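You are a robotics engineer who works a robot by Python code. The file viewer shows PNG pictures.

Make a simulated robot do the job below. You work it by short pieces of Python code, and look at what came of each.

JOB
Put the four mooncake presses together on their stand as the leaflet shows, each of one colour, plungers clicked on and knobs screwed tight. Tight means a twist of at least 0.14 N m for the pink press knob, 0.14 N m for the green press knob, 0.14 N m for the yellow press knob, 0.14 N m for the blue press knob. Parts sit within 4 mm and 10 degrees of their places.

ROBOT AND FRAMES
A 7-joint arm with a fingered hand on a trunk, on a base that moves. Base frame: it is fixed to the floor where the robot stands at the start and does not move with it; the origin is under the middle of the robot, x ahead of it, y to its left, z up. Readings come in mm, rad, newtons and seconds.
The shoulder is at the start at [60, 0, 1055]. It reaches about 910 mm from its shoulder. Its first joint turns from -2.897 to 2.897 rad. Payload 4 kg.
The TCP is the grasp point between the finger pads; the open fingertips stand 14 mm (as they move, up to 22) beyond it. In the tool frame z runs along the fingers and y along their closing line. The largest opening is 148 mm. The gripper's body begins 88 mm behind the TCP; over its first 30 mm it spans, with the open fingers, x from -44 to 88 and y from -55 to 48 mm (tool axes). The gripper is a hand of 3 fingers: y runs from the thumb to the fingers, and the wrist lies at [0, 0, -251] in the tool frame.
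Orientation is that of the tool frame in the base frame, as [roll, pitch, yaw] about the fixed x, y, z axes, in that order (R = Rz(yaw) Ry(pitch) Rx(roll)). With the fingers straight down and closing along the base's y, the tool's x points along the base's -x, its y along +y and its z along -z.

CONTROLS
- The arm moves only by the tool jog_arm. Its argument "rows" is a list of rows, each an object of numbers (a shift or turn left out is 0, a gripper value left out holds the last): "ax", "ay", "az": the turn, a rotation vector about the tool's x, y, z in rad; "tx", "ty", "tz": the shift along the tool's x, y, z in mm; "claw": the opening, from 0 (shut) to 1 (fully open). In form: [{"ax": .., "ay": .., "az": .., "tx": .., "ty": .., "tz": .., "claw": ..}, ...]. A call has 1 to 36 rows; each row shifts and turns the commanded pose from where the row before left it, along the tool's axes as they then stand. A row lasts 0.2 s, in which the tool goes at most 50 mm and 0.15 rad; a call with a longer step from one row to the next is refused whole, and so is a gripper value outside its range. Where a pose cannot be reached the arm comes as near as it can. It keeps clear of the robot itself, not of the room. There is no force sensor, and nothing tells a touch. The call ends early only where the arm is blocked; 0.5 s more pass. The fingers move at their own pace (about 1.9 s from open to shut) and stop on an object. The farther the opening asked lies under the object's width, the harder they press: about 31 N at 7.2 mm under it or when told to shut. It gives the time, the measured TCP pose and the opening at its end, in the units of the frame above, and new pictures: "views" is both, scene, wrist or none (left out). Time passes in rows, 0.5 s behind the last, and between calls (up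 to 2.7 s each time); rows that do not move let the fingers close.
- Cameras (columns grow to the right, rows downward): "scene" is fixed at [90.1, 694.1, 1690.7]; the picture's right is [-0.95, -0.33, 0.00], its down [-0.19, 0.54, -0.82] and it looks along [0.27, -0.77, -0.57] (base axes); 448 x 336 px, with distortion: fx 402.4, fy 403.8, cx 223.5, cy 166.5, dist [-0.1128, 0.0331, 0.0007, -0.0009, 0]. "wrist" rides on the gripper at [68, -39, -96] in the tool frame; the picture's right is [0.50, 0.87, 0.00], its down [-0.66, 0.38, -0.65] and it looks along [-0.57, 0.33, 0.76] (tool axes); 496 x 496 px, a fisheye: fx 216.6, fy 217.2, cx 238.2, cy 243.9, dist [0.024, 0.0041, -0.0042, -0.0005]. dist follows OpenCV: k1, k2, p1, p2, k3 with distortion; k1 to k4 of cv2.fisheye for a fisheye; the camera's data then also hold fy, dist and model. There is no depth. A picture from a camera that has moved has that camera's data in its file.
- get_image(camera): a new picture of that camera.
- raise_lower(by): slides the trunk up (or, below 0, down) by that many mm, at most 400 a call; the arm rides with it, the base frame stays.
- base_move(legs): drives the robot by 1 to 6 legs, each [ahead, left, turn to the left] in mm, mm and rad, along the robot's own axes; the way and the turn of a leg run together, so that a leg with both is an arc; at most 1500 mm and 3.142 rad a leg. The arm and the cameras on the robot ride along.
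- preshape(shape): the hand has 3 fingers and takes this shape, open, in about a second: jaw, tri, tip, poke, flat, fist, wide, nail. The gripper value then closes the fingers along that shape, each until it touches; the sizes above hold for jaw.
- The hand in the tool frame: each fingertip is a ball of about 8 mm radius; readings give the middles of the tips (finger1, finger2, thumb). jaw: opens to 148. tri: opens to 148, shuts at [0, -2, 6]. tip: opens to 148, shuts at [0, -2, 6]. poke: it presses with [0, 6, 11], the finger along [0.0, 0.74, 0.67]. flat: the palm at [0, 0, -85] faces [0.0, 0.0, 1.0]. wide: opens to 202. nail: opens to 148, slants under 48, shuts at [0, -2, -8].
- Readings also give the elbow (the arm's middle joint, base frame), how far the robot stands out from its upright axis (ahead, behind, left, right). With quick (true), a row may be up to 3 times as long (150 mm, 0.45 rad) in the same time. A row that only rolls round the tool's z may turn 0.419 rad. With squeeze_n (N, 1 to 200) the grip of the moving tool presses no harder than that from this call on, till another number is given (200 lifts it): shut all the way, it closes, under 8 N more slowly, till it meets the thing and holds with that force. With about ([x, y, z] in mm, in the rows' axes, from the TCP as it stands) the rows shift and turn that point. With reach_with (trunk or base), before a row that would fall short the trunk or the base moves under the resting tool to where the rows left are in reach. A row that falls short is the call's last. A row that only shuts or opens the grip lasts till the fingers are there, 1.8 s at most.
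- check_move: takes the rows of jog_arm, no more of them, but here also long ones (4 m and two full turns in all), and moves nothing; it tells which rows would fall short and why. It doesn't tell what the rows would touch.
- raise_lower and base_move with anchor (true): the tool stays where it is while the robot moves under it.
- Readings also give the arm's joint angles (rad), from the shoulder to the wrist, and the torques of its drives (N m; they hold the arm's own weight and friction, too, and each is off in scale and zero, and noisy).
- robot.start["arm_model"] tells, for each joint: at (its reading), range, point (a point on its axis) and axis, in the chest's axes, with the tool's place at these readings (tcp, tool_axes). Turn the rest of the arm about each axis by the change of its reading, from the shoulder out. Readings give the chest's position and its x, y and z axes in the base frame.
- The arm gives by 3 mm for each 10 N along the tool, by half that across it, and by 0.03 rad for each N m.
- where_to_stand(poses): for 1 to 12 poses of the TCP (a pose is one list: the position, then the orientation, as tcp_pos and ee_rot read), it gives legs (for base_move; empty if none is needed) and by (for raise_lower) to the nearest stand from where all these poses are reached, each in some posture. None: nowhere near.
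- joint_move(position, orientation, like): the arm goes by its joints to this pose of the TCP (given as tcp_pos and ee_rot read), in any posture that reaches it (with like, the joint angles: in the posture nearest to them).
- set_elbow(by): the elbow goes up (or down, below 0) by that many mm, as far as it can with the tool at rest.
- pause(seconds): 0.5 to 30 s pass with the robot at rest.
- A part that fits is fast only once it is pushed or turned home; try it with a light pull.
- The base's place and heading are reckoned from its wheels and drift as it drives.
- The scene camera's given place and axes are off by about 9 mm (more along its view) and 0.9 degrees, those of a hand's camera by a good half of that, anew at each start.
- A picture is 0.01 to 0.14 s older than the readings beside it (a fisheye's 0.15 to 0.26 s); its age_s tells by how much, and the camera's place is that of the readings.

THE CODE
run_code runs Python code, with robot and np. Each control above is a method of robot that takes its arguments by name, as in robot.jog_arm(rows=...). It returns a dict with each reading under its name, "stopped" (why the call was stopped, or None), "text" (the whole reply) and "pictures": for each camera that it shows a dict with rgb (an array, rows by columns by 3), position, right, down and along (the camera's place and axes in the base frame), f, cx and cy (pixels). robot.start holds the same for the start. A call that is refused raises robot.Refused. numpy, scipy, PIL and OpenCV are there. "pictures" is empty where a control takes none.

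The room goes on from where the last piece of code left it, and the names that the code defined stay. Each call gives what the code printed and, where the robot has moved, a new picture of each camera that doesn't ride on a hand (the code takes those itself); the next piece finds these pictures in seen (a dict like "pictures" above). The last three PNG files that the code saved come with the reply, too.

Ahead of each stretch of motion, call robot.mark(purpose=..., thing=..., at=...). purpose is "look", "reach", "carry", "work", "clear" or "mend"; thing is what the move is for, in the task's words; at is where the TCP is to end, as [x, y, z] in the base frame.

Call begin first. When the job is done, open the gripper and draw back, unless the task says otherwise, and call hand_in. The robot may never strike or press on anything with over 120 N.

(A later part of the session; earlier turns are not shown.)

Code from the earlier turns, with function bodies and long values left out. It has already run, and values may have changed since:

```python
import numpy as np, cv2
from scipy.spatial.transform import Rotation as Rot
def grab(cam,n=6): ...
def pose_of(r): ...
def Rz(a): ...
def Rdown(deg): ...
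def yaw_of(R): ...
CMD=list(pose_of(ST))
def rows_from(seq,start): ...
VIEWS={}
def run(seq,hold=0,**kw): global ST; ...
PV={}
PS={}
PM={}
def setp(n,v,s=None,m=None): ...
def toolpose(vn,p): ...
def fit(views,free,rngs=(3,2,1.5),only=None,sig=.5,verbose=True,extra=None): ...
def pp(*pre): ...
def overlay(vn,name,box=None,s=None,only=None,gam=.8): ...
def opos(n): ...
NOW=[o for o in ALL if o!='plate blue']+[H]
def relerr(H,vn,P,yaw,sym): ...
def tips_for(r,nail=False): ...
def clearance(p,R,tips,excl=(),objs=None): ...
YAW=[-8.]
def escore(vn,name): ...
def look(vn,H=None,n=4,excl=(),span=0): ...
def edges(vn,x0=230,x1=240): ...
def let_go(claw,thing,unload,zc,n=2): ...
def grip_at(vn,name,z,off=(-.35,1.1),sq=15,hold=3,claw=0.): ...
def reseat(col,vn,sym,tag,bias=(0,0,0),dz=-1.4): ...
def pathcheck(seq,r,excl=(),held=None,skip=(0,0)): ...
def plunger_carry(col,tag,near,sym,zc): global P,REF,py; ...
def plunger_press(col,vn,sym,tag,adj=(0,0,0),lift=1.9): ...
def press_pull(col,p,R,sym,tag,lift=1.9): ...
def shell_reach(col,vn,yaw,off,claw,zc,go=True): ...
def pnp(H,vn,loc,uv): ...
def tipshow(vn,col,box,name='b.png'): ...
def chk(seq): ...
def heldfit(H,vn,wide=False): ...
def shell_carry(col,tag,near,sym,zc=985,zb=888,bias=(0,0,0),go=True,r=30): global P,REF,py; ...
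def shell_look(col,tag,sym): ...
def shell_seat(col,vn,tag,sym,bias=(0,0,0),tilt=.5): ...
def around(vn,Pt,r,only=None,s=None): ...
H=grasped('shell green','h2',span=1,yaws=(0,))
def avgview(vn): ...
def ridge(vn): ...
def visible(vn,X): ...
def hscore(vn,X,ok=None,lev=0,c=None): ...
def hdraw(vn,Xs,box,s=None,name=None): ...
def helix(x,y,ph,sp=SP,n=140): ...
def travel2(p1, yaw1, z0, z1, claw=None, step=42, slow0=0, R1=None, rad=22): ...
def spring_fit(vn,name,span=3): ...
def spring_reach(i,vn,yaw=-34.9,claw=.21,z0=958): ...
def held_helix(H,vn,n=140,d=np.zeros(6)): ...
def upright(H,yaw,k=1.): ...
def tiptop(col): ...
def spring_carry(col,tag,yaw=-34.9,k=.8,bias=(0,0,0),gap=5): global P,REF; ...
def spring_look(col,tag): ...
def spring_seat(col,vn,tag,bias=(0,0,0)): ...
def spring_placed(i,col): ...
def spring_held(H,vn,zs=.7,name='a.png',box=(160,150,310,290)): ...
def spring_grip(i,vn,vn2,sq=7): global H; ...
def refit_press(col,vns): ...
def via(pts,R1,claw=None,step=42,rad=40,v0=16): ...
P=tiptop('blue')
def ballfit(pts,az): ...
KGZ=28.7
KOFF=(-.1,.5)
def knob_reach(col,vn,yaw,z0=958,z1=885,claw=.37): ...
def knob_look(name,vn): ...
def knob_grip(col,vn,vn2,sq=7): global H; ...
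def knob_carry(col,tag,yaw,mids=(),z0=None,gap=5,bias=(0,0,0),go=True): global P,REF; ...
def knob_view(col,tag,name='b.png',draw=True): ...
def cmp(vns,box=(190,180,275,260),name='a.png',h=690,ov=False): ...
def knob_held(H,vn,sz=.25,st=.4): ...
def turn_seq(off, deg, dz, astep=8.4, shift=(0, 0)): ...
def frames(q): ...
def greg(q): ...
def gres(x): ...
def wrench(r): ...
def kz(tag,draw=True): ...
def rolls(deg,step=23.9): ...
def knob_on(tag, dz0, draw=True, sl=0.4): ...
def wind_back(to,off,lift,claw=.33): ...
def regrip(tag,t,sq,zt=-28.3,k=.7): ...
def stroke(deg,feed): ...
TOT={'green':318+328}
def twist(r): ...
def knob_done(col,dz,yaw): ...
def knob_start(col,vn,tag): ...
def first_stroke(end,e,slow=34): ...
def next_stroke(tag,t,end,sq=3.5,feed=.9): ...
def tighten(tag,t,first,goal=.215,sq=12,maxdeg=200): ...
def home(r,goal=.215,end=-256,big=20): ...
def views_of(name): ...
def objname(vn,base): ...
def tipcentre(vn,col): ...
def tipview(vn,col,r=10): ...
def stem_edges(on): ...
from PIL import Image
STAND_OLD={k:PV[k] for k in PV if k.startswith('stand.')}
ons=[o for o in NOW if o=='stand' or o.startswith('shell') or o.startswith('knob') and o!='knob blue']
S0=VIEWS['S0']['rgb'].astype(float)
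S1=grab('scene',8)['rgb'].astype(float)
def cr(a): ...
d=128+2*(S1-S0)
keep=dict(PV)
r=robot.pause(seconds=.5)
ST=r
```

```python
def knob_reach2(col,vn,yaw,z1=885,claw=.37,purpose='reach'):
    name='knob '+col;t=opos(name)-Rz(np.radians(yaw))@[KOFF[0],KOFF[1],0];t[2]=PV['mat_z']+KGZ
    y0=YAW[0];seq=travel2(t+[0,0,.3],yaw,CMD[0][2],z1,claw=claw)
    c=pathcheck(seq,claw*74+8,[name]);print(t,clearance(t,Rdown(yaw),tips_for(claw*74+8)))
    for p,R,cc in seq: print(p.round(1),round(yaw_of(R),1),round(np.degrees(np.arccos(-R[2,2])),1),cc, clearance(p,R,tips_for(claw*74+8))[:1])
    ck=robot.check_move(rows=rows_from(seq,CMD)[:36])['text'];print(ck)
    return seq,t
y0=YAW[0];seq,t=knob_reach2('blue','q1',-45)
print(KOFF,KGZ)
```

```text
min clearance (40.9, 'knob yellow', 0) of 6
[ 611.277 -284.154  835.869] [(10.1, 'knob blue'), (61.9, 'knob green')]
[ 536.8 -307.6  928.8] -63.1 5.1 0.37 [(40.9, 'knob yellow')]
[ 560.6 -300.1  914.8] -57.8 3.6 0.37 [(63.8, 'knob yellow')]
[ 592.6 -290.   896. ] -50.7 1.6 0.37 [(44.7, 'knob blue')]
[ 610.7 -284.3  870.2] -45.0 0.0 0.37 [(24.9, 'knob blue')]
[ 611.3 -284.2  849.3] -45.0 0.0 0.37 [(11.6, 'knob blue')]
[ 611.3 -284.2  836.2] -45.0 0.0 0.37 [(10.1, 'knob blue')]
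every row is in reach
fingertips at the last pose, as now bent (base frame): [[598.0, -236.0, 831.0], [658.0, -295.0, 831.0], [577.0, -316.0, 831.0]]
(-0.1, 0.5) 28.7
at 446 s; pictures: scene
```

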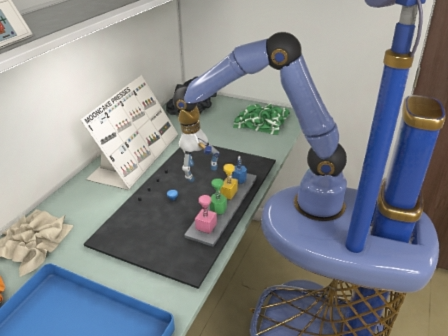

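```python
col='blue'
robot.mark(purpose='reach',thing='blue knob',at=list(t))
r=run(seq,hold=3);print(r['ee_rot'],r['tcp_pos'],CMD[0],wrench(r).round(2));knob_look('knob blue','q1')
```

```text
t 448.4 tcp [ 611.5 -281.6  836.3] err [0.223 2.554 0.131] yaw -44.95 rerr [0.308 0.017 0.046] w 54.3 q [-0.037, 0.684, 0.061, 1.682, -0.052, 0.775, -0.668] tau [0.19, -15.1, 1.38, -4.2, -0.12, 0.15, 0.13] chest [60.3, -319.6, 1055.6]
[3.138, -0.004, 2.357] [611.5, -281.6, 836.3] [ 611.277 -284.154  836.169] [ 0.05  0.33 -0.12  0.03]
q1 n 59 med|r| 0.18; 
scores [0.2, 0.21, 0.21] knob blue.x=611.20(0.05) knob blue.y=-282.23(0.06) knob blue.yaw=-3.42(0.84) knob blue.z=0.00(0.00)
knob in tool [  0.093  -0.5   -29.125]
at 448 s; pictures: scene, a.png
```

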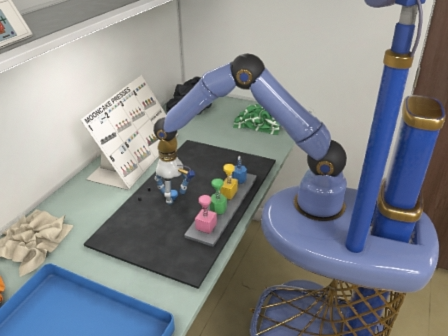

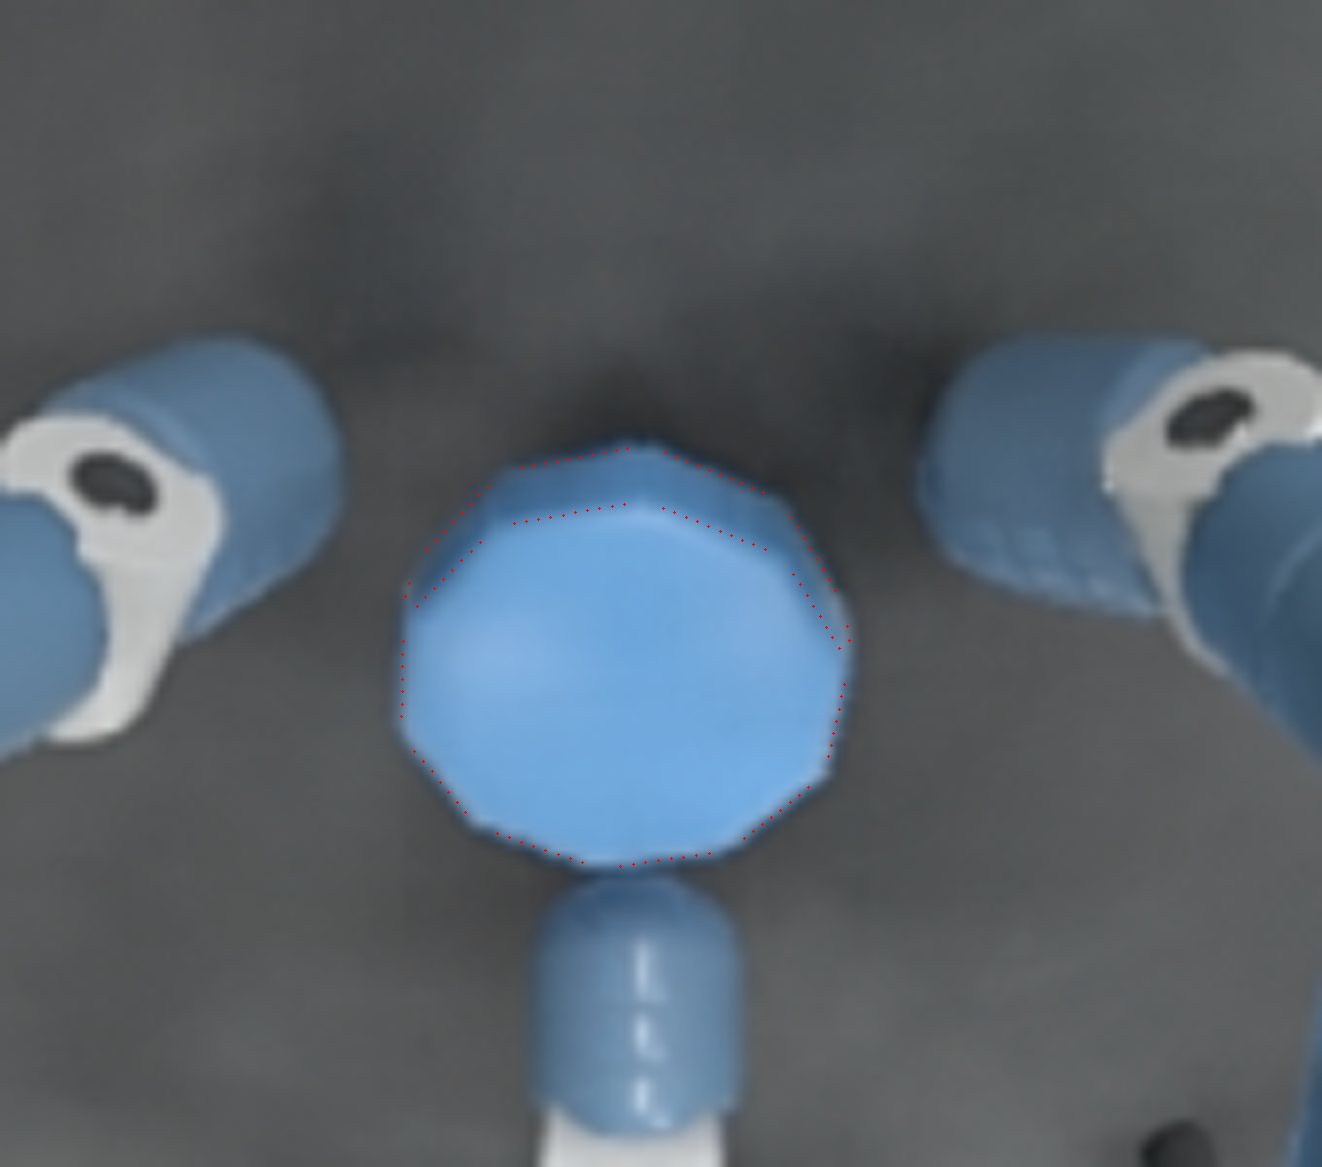

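```python
knob_grip('blue','q1','q2')
```

```text
corr [-0.518 -0.794 -0.426]
t 450.0 tcp [ 610.2 -282.5  837.9] err [-0.559  2.449  2.156] yaw -44.95 rerr [0.308 0.017 0.046] w 31.6 q [-0.035, 0.682, 0.061, 1.686, -0.052, 0.773, -0.67] tau [-0.26, -14.3, 1.72, -4.5, -0.09, 0.07, 0.12] chest [60.3, -319.8, 1055.6]
[[20.9, 13.6, 5.4], [-21.4, 13.4, 5.8], [-0.1, -24.4, 6.1]]
q2 n 61 med|r| 0.08; 
scores [0.16, 0.16, 0.16] knob blue.x=611.63(0.06) knob blue.y=-282.37(0.07) knob blue.yaw=-3.39(0.96) knob blue.z=0.00(0.00)
H knob blue.x=0.57(0.00) H knob blue.y=0.23(0.00) H knob blue.yaw=41.52(0.00) H knob blue.z=-29.12(0.00) H knob blue.rx=0.00(0.00) H knob blue.ry=0.00(0.00)
scores [0.17, 0.17, 0.17] H knob blue.x=0.55(0.20) H knob blue.y=0.22(0.16) H knob blue.yaw=41.24(0.96) H knob blue.z=-29.21(0.20) H knob blue.rx=-0.16(0.33) H knob blue.ry=0.02(0.29)
at 450 s; pictures: scene, a.png
```

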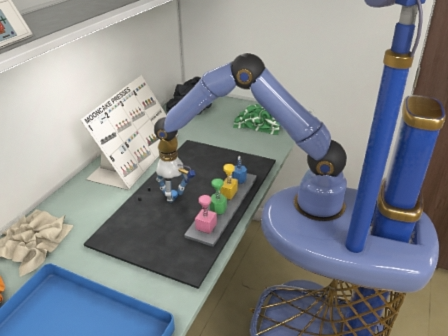

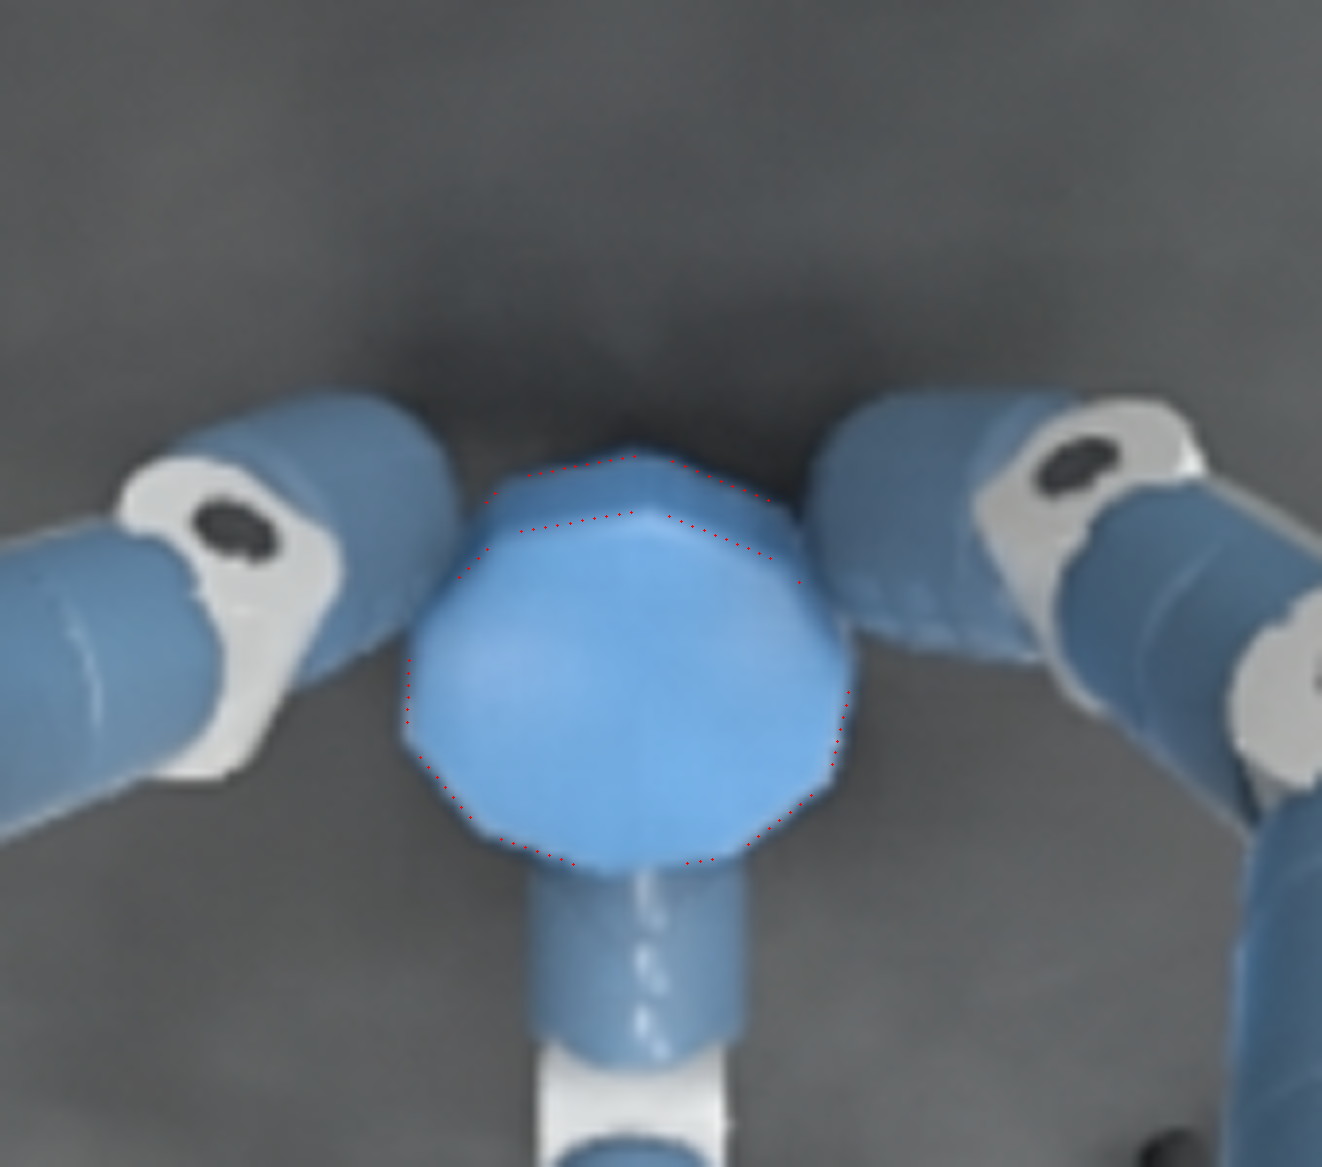

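```python
for vn in ('o3','o5','o8','r2','q1','q2'):
    tp,TR=toolpose(vn,PV);print(vn,'vis-cmd',(tp-VIEWS[vn]['cmd'][0]).round(2),'read-cmd',(VIEWS[vn]['tcp']-VIEWS[vn]['cmd'][0]).round(2),'rot',np.degrees(Rot.from_matrix(TR@VIEWS[vn]['cmd'][1].T).as_rotvec()).round(2))
from scipy.spatial.transform import Slerp
def densify(seq,k=5):
    out=[];p0,R0=CMD[0],CMD[1]
    for p,R,c in seq:
        a=Rot.from_matrix(R0.T@R).as_rotvec()
        for u in np.arange(1,k+1)/k: out.append((p0+(p-p0)*u,R0@Rot.from_rotvec(a*u).as_matrix(),c))
        p0,R0=p,R
    return out
_pathcheck=pathcheck
def pathcheck(seq,r,excl=(),held=None,skip=(0,0)):
    return _pathcheck(densify(seq),r,excl,held,(skip[0]*5,skip[1]*5))
knob_carry('blue','q3',25,mids=[[520,-385,968]],bias=np.array((-1.,1.5,-.5)),go=False)
```

```text
o3 vis-cmd [-2.    1.4  -0.02] read-cmd [-2.32  1.6   0.35] rot [-0.21 -0.03  0.02]
o5 vis-cmd [-1.15  1.36 -0.12] read-cmd [-1.57  0.76 -0.2 ] rot [-0.02 -0.02  0.2 ]
o8 vis-cmd [-0.88  0.8  -0.39] read-cmd [-1.15  0.51 -1.23] rot [-0.03 -0.19  1.31]
r2 vis-cmd [1.03 0.15 0.43] read-cmd [0. 0. 0.] rot [ 0.1  -0.06  0.06]
q1 vis-cmd [0.16 2.29 0.13] read-cmd [0.22 2.55 0.13] rot [ 0.1 -0.1 -0. ]
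q2 vis-cmd [0.33 2.74 0.55] read-cmd [-0.56  2.45  2.16] rot [0.16 0.04 0.09]
min clearance (17.7, 'held-plunger blue', 54) of 60
every row is in reach
fingertips at the last pose, as now bent (base frame): [[396.0, -437.0, 953.0], [434.0, -419.0, 953.0], [430.0, -461.0, 953.0]]
at 450 s; pictures: scene
```

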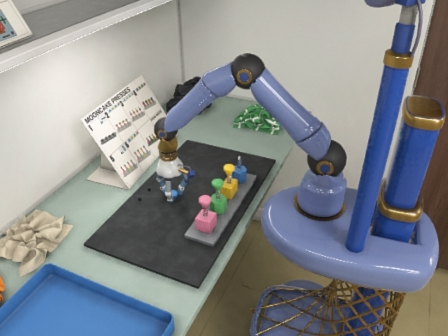

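```python
e=knob_carry('blue','q3',25,mids=[[520,-385,968]],bias=np.array((0.,2.2,.2)));print(e[0],P)
tp,TR=toolpose('q3',PV);print('vis-cmd',tp-CMD[0],np.degrees(Rot.from_matrix(TR@CMD[1].T).as_rotvec()).round(2));pp('q3.')
```

```text
min clearance (17.0, 'held-plunger blue', 54) of 60
t 453.1 tcp [ 419.9 -440.1  957.7] err [1.035 0.962 0.035] yaw 25.07 rerr [0.315 0.084 0.072] w 31.9 q [0.545, 0.051, 0.169, 2.224, -0.007, 0.873, -2.382] tau [-0.19, -6.6, 1.36, -5.09, -0.17, 0.2, 0.15] chest [60.3, -319.9, 1055.6]
[5.411, -0.524]
q3 n 478 med|r| 0.20; 
scores [0.65, 0.65, 0.67] H knob blue.x=-0.84(0.26) H knob blue.y=-0.06(0.23) H knob blue.yaw=46.85(1.65) H knob blue.z=-29.41(0.24) H knob blue.rx=-0.24(0.39) H knob blue.ry=0.40(0.38)
part-target [-1.31  -2.655  4.418] yaw err 0.00 tilt [-0.19   0.329]
[-1.31  -2.655  4.418] [ 419.272 -438.428  923.658]
vis-cmd [-0.132  0.29  -0.178] [0.2  0.07 0.17]
q3.dx=-0.41(0.12) q3.ax=0.01(0.05) q3.dy=-0.20(0.22) q3.ay=-0.10(0.05) q3.dz=-0.74(0.15) q3.az=0.11(0.04)
at 453 s; pictures: scene, b.png
```

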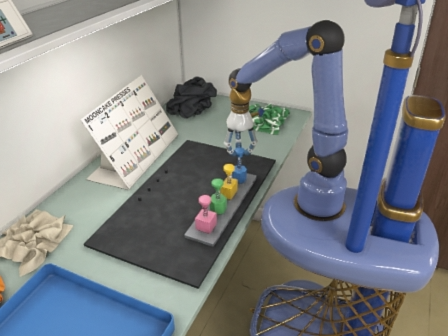

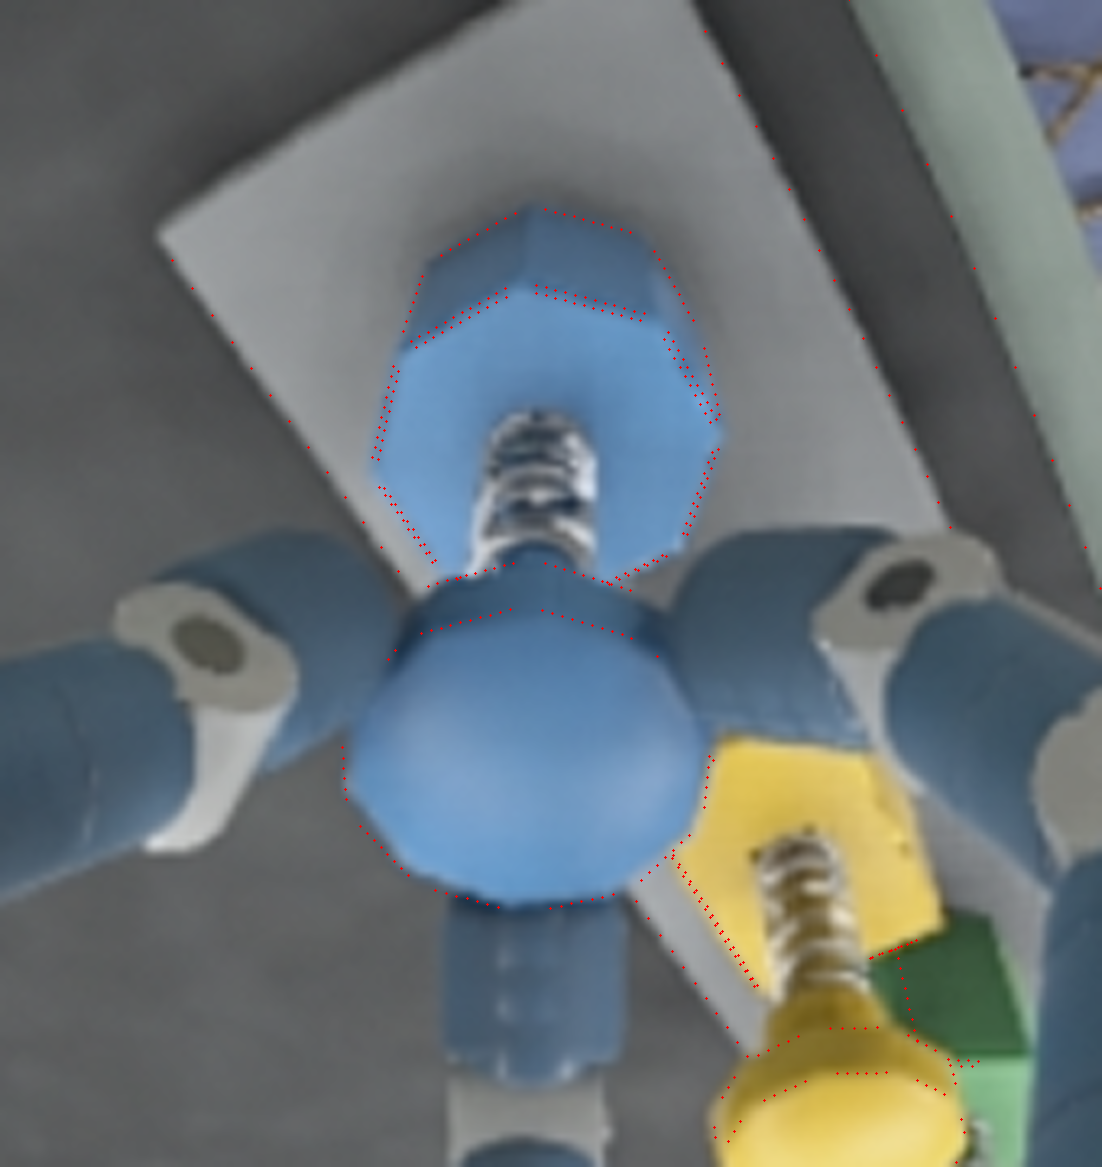

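```python
print(ST['fingertips'])
ok=knob_start('blue','q3','q4');print(ok)
```

```text
[[20.9, 12.6, 5.2], [-21.4, 13.4, 5.8], [-0.2, -23.3, 6.3]]
part-target [-1.31  -2.655  4.418] yaw err 0.00 tilt [-0.19   0.329]
t 454.2 tcp [ 420.6 -438.3  951.8] err [0.425 0.107 1.052] yaw 25.07 rerr [0.162 0.139 0.072] w 31.3 q [0.538, 0.065, 0.175, 2.232, -0.012, 0.85, -2.368] tau [0.2, -7.41, 1.22, -4.44, -0.02, 0.11, 0.07] chest [60.2, -319.8, 1055.5]
W [ 0.06 -0.2  -0.39 -0.01]
q4a n 437 med|r| 0.19; 
scores [0.66, 0.69, 0.69] H knob blue.x=-1.11(0.23) H knob blue.y=0.28(0.20) H knob blue.yaw=48.96(1.77) H knob blue.z=-29.63(0.24) H knob blue.rx=-0.15(0.39) H knob blue.ry=0.32(0.39)
part-target [ 0.302 -0.328 -3.035] yaw err 0.00 tilt [-0.063  0.387]
part-target [ 0.181 -0.197 -3.035] yaw err 0.00 tilt [-0.063  0.387]
t 455.2 tcp [ 420.  -437.8  948.5] err [0.007 0.41  3.318] yaw 25.19 rerr [0.031 0.014 0.187] w 32.3 q [0.536, 0.07, 0.173, 2.238, -0.014, 0.838, -2.367] tau [-0.25, -5.27, 1.46, -3.4, 0.09, 0.11, 0.07] chest [60.0, -319.9, 1055.7]
W [-0.35 -0.88  5.03 -0.02]
q4b n 434 med|r| 0.19; 
scores [0.58, 0.58, 0.59] H knob blue.x=-0.73(0.22) H knob blue.y=0.65(0.18) H knob blue.yaw=70.19(1.55) H knob blue.z=-29.93(0.23) H knob blue.rx=-0.17(0.39) H knob blue.ry=0.38(0.38)
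part-target [ 0.195  0.161 -5.691] yaw err 0.00 tilt [-0.156  0.287]
True
at 455 s; pictures: scene, b.png
```

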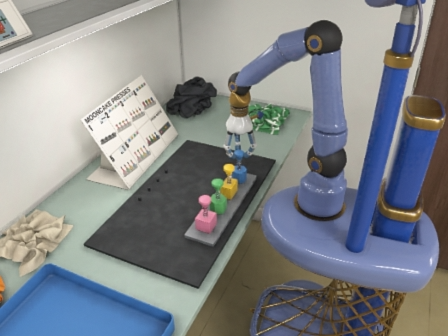

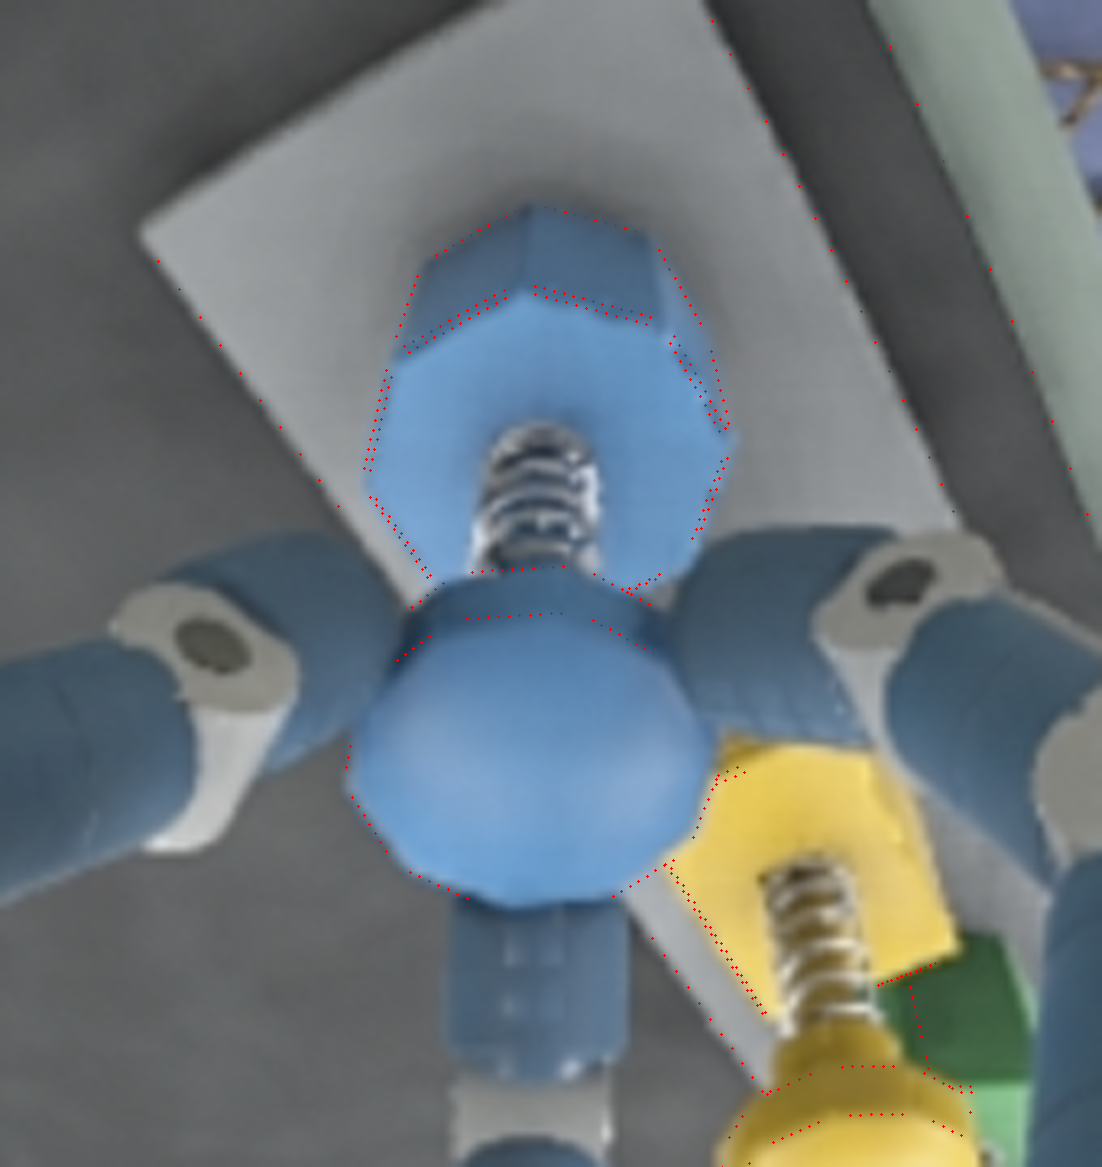

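```python
for vn,c in (('m4a','pink'),('m4b','pink'),('o4a','yellow'),('o4b','yellow'),('q4a','blue'),('q4b','blue')):
    tp,TR=toolpose(vn,PV);print(vn,(tp-tiptop(c)).round(2),'cmd',(VIEWS[vn]['cmd'][0]-tiptop(c)).round(2),VIEWS[vn]['tips'].round(1).tolist())
print([k for k in VIEWS if k.startswith('n')])
for k,v in zip(('.x','.y','.z','.yaw'),(-.3,.3,-29.1,42)): PV[H+k]=v
keys=[H+k for k in('.x','.y','.z','.yaw','.rx','.ry')]
for n,s in zip(keys,(2,2,1,2,.4,.4)): setp(n,PV[n],s)
fit(['q4b'],[H+'.'],rngs=(2,1.5,1.2),only=[H]);pp(H+'.');print(escore('q4b',H));e=relerr(H,'q4b',P,0,1e-6)
def cr(vn): return cv2.resize(np.clip(VIEWS[vn]['rgb'],0,255).astype(np.uint8)[150:270,180:290],None,fx=6,fy=6,interpolation=cv2.INTER_CUBIC)
Image.fromarray(np.hstack([cr('q2'),cr('q4b'),cr('o4b')])).save('c.png')
overlay('q4b','b.png',(150,110,320,290))
```

```text
m4a [ 1.54  0.73 26.82] cmd [ 2.78 -0.45 27.69] [[20.8, 12.4, 5.9], [-21.3, 11.8, 5.3], [-0.3, -24.4, 6.0]]
m4b [ 0.44  0.45 21.53] cmd [ 1.88 -0.81 21.42] [[20.8, 12.4, 5.9], [-21.2, 12.4, 5.7], [-0.3, -24.4, 6.0]]
o4a [-0.    0.66 24.25] cmd [ 2.81 -0.01 25.89] [[21.7, 13.2, 5.6], [-20.5, 11.5, 5.6], [0.5, -23.9, 5.5]]
o4b [ 1.45  1.28 21.29] cmd [ 3.37  0.4  21.44] [[21.7, 13.2, 5.6], [-20.4, 11.9, 6.8], [0.6, -23.9, 4.6]]
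q4a [ 1.51 -0.21 26.6 ] cmd [ 0.9   0.02 27.09] [[20.9, 12.6, 5.2], [-21.4, 13.4, 5.8], [-0.2, -23.3, 6.3]]
q4b [ 1.14 -0.2  24.24] cmd [ 0.72  0.22 21.52] [[20.9, 12.6, 5.2], [-19.9, 12.4, 6.0], [-0.2, -23.3, 6.3]]
['n1', 'n2', 'n3', 'n4', 'n5', 'n6', 'n7', 'n8', 'n9', 'n10', 'n11', 'n12', 'n13', 'n14', 'n15', 'n16', 'n17']
q4b n 65 med|r| 0.23; 
H knob blue.x=-0.14(0.30) H knob blue.y=1.02(0.20) H knob blue.yaw=39.70(1.17) H knob blue.z=-31.38(0.37) H knob blue.rx=-0.31(0.38) H knob blue.ry=0.75(0.36)
0.4475456881558214
part-target [ 0.575  0.754 -7.144] yaw err -0.00 tilt [-0.437  0.567]
at 455 s; pictures: c.png, b.png
```

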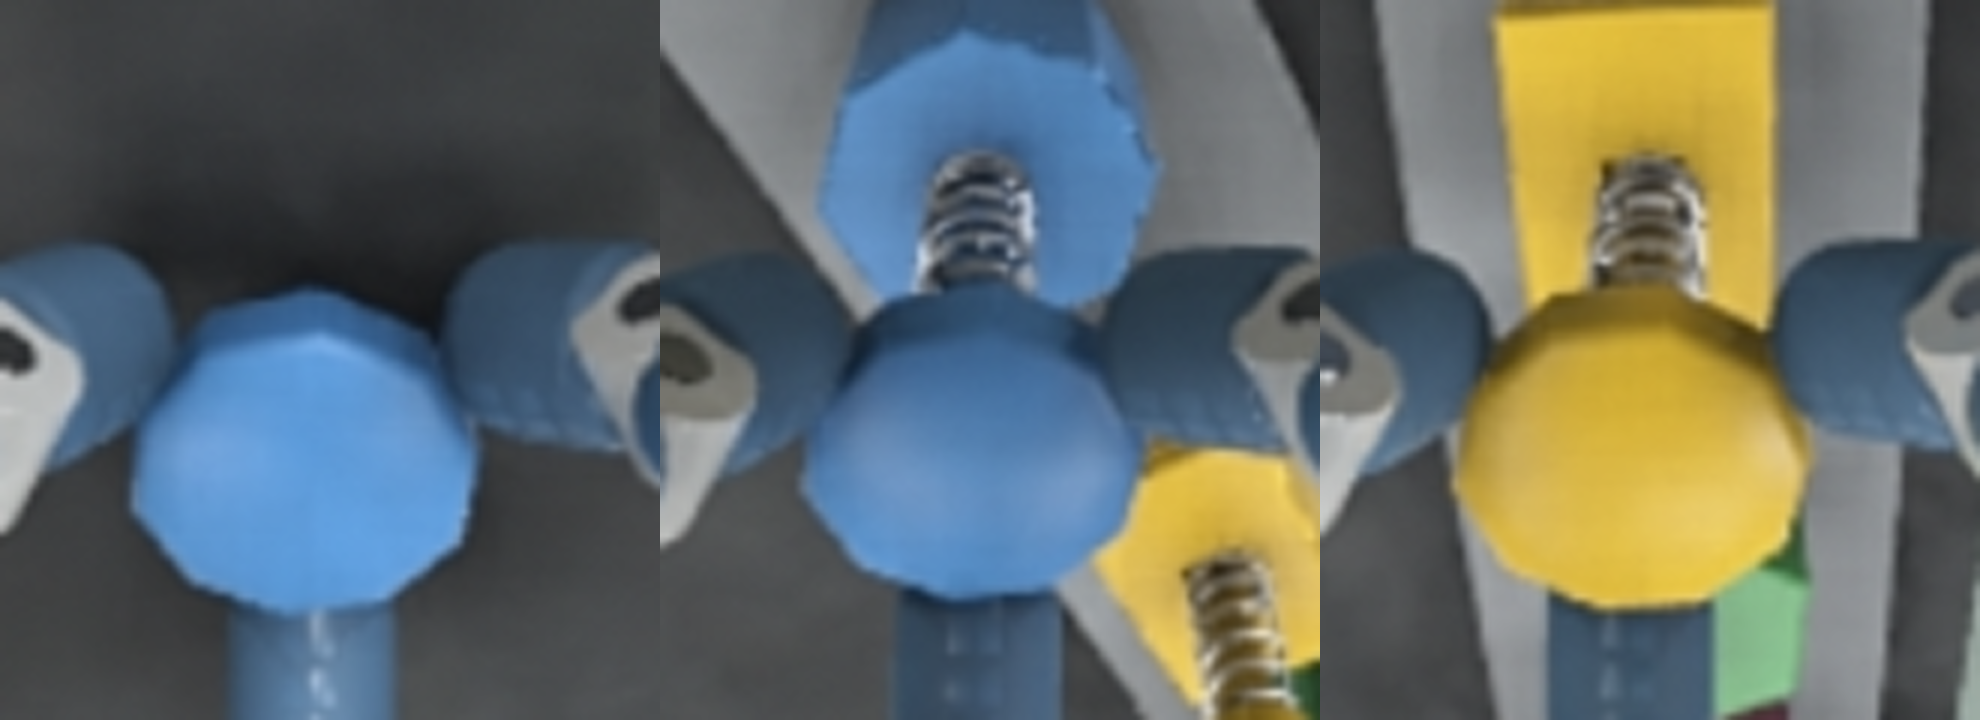

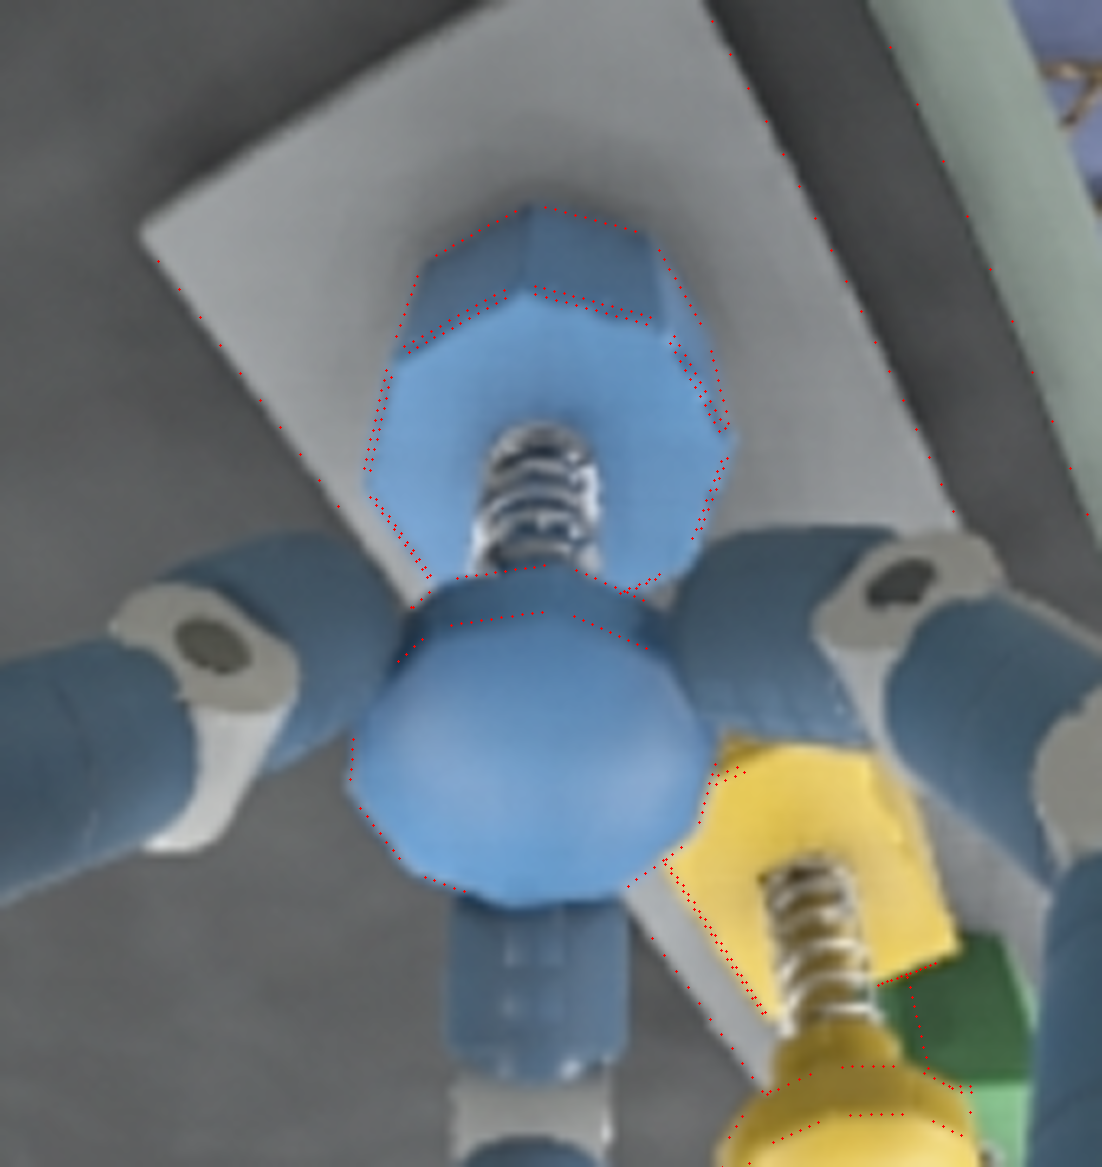

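```python
robot.mark(purpose='work',thing='blue knob',at=list(CMD[0]-[0,0,4]))
off=(PV[H+'.x'],PV[H+'.y']-.3);d=YAW[0]+268
seq=turn_seq(off,-34,0.,astep=8.5,shift=-.5*e[0][:2]);keep=list(CMD);CMD[0],CMD[1]=seq[-1][0],seq[-1][1];seq+=rolls(-(d-34));CMD[0],CMD[1]=keep
print(robot.check_move(rows=rows_from(seq,CMD)[:36])['text'])
TOT['blue']=d;r=run(seq);print('W',wrench(r).round(2),r['fingertips'],r["joints allow a turn about the tool's z of"])
e,t=knob_on('q5',-8.)
```

```text
every row is in reach
fingertips at the last pose, as now bent (base frame): [[408.0, -459.0, 940.0], [406.0, -418.0, 939.0], [443.0, -437.0, 940.0]]
t 458.8 tcp [ 420.6 -437.6  947.2] err [1.298 1.125 2.018] yaw 92.34 rerr [ 0.177 -0.142  0.337] w 32.3 q [0.248, 0.07, -0.126, 2.239, 0.017, 0.833, 2.712] tau [-0.49, -6.31, 1.38, -3.36, -0.01, 0.1, 0.15] chest [60.1, -319.9, 1055.6]
W [-0.05 -0.62  3.44  0.04] [[20.9, 12.6, 5.2], [-20.8, 12.9, 6.2], [-0.2, -23.3, 6.3]] [0.175, -5.76]
q5 n 276 med|r| 0.45; 
KNOB score 0.41 in tool [  0.17   1.42 -31.27] vs tip [-0.52  0.3  -8.67] world yaw 23.5 tool yaw -268.0 cmd-vis [-0.61 -0.23 -1.09] W [-0.05 -0.62  3.44  0.04]
at 459 s; pictures: scene, b.png
```

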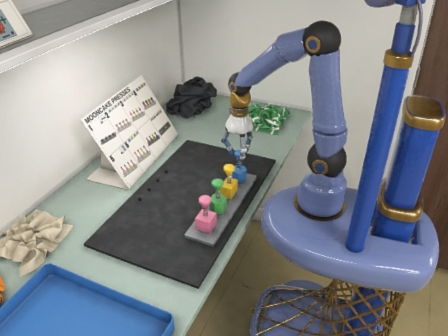

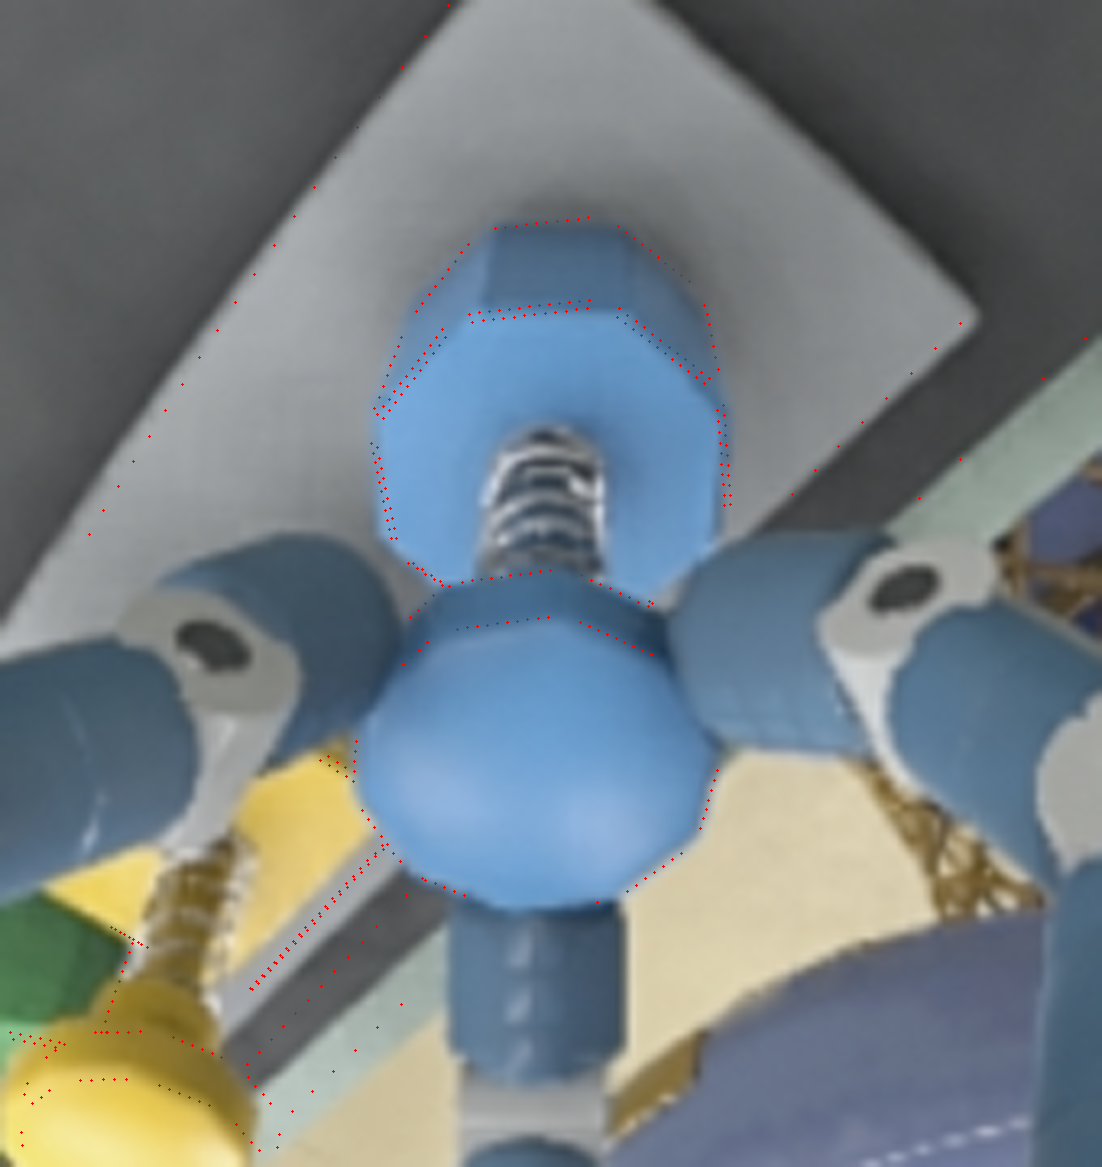

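```python
VIEWS.pop('q5')
r=wind_back(44,(0,0),0);print(r["joints allow a turn about the tool's z of"]);e,t=knob_on('q5',-8.)
```

```text
t 463.5 tcp [ 420.9 -437.5  944.9] err [ 1.598  1.225 -0.282] yaw 44.50 rerr [0.105 0.023 0.496] w 47.5 q [0.471, 0.073, 0.106, 2.243, -0.007, 0.827, -2.71] tau [-0.18, -6.69, 1.39, -4.34, -0.19, 0.06, 0.14] chest [60.2, -319.7, 1055.6]
[5.76, -0.349]
q5 n 480 med|r| 0.28; 
KNOB score 0.42 in tool [ -0.62   0.89 -30.25] vs tip [ 0.06  0.36 -8.94] world yaw 23.8 tool yaw 44.0 cmd-vis [-1.06 -0.36  0.21] W [-0.08  0.2   1.33  0.03]
at 464 s; pictures: scene, b.png
```

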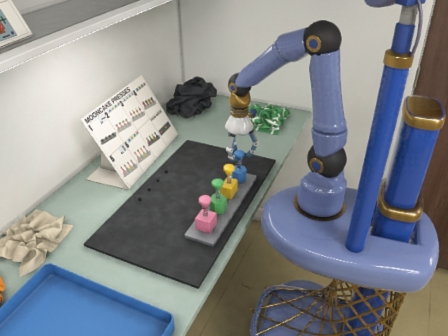

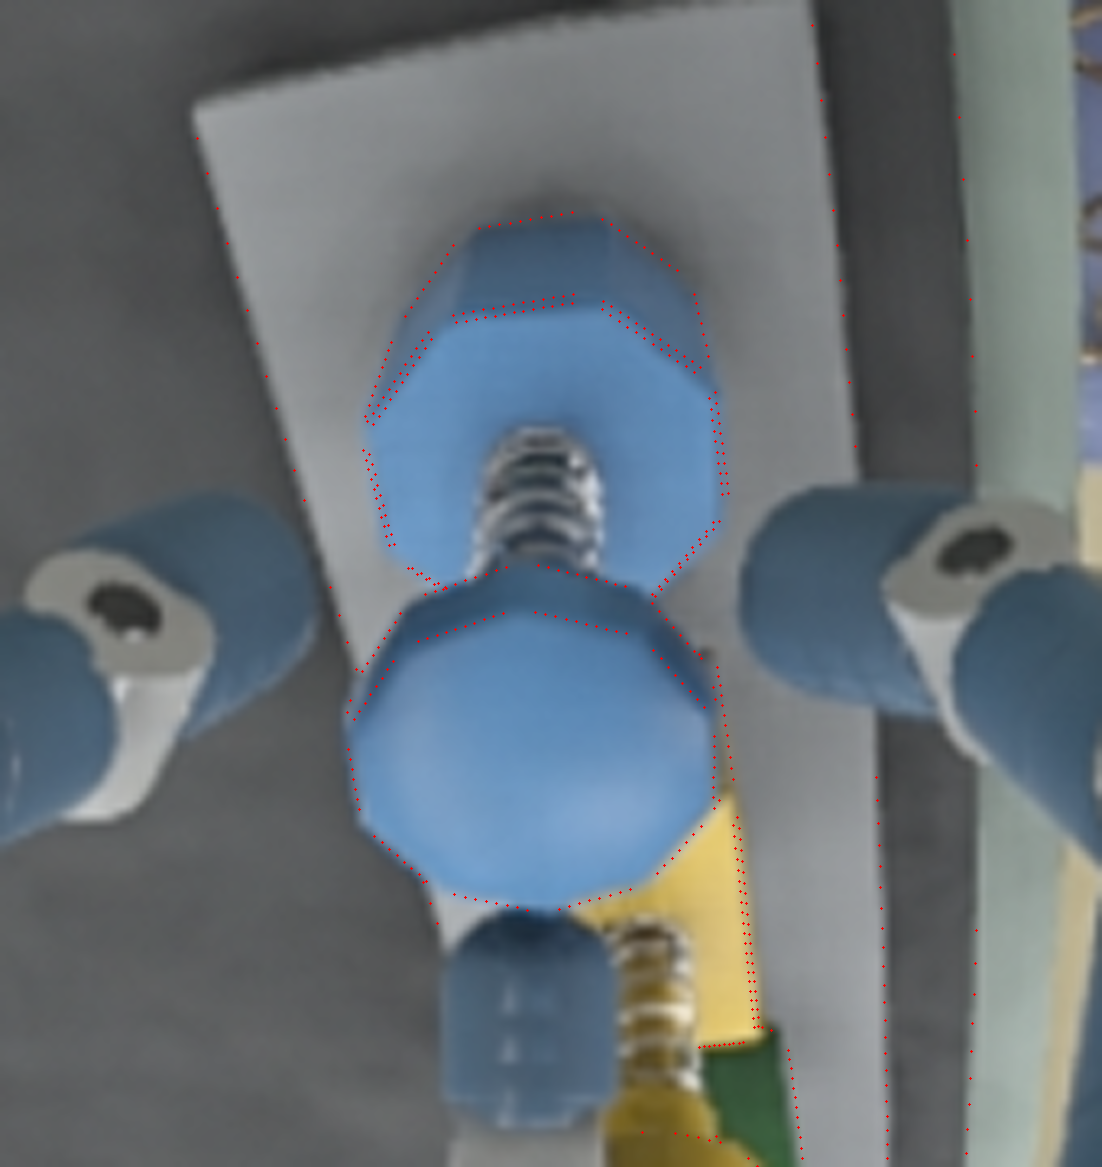

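```python
W=next_stroke('q5',t,-269)
r=wind_back(44,(0,0),0);e,t=knob_on('q6',-9.5)
```

```text
corr [-0.575  0.061 -1.947]
t 464.8 tcp [ 418.5 -437.2  943.2] err [-0.226  1.464 -0.035] yaw 44.38 rerr [0.186 0.021 0.381] w 33.6 q [0.471, 0.073, 0.105, 2.248, -0.007, 0.82, -2.71] tau [0.06, -7.16, 1.42, -4.82, -0.09, 0.13, 0.12] chest [60.3, -319.9, 1055.6]
t 468.3 tcp [ 419.8 -438.4  942.9] err [1.074 0.264 0.565] yaw 90.96 rerr [ 0.06  -0.148 -0.038] w 33.5 q [0.168, 0.073, -0.209, 2.255, 0.023, 0.812, 2.731] tau [-0.24, -6.66, 1.13, -5.02, -0.06, 0.21, 0.12] chest [60.2, -319.8, 1055.6]
W [ 0.24 -0.32 -0.59  0.02] {'green': 1101, 'pink': 1366.2000000000003, 'yellow': 1378.1000000000004, 'blue': 606} [[22.6, 13.4, 6.6], [-20.4, 12.2, 6.0], [-0.6, -24.8, 5.8]]
t 472.8 tcp [ 420.3 -438.4  943.2] err [1.574 0.264 0.865] yaw 44.44 rerr [0.231 0.304 0.438] w 46.6 q [0.417, 0.079, 0.049, 2.246, -0.002, 0.822, -2.716] tau [-0.4, -7.56, 1.17, -4.33, -0.1, 0.04, 0.12] chest [60.2, -319.8, 1055.6]
q6 n 492 med|r| 0.31; 
KNOB score 0.44 in tool [ -0.18  -0.02 -28.36] vs tip [ -0.01   0.04 -10.18] world yaw 0.9 tool yaw 44.0 cmd-vis [-0.72 -0.28  0.5 ] W [-0.17 -0.12 -0.02  0.02]
at 473 s; pictures: scene, b.png
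```

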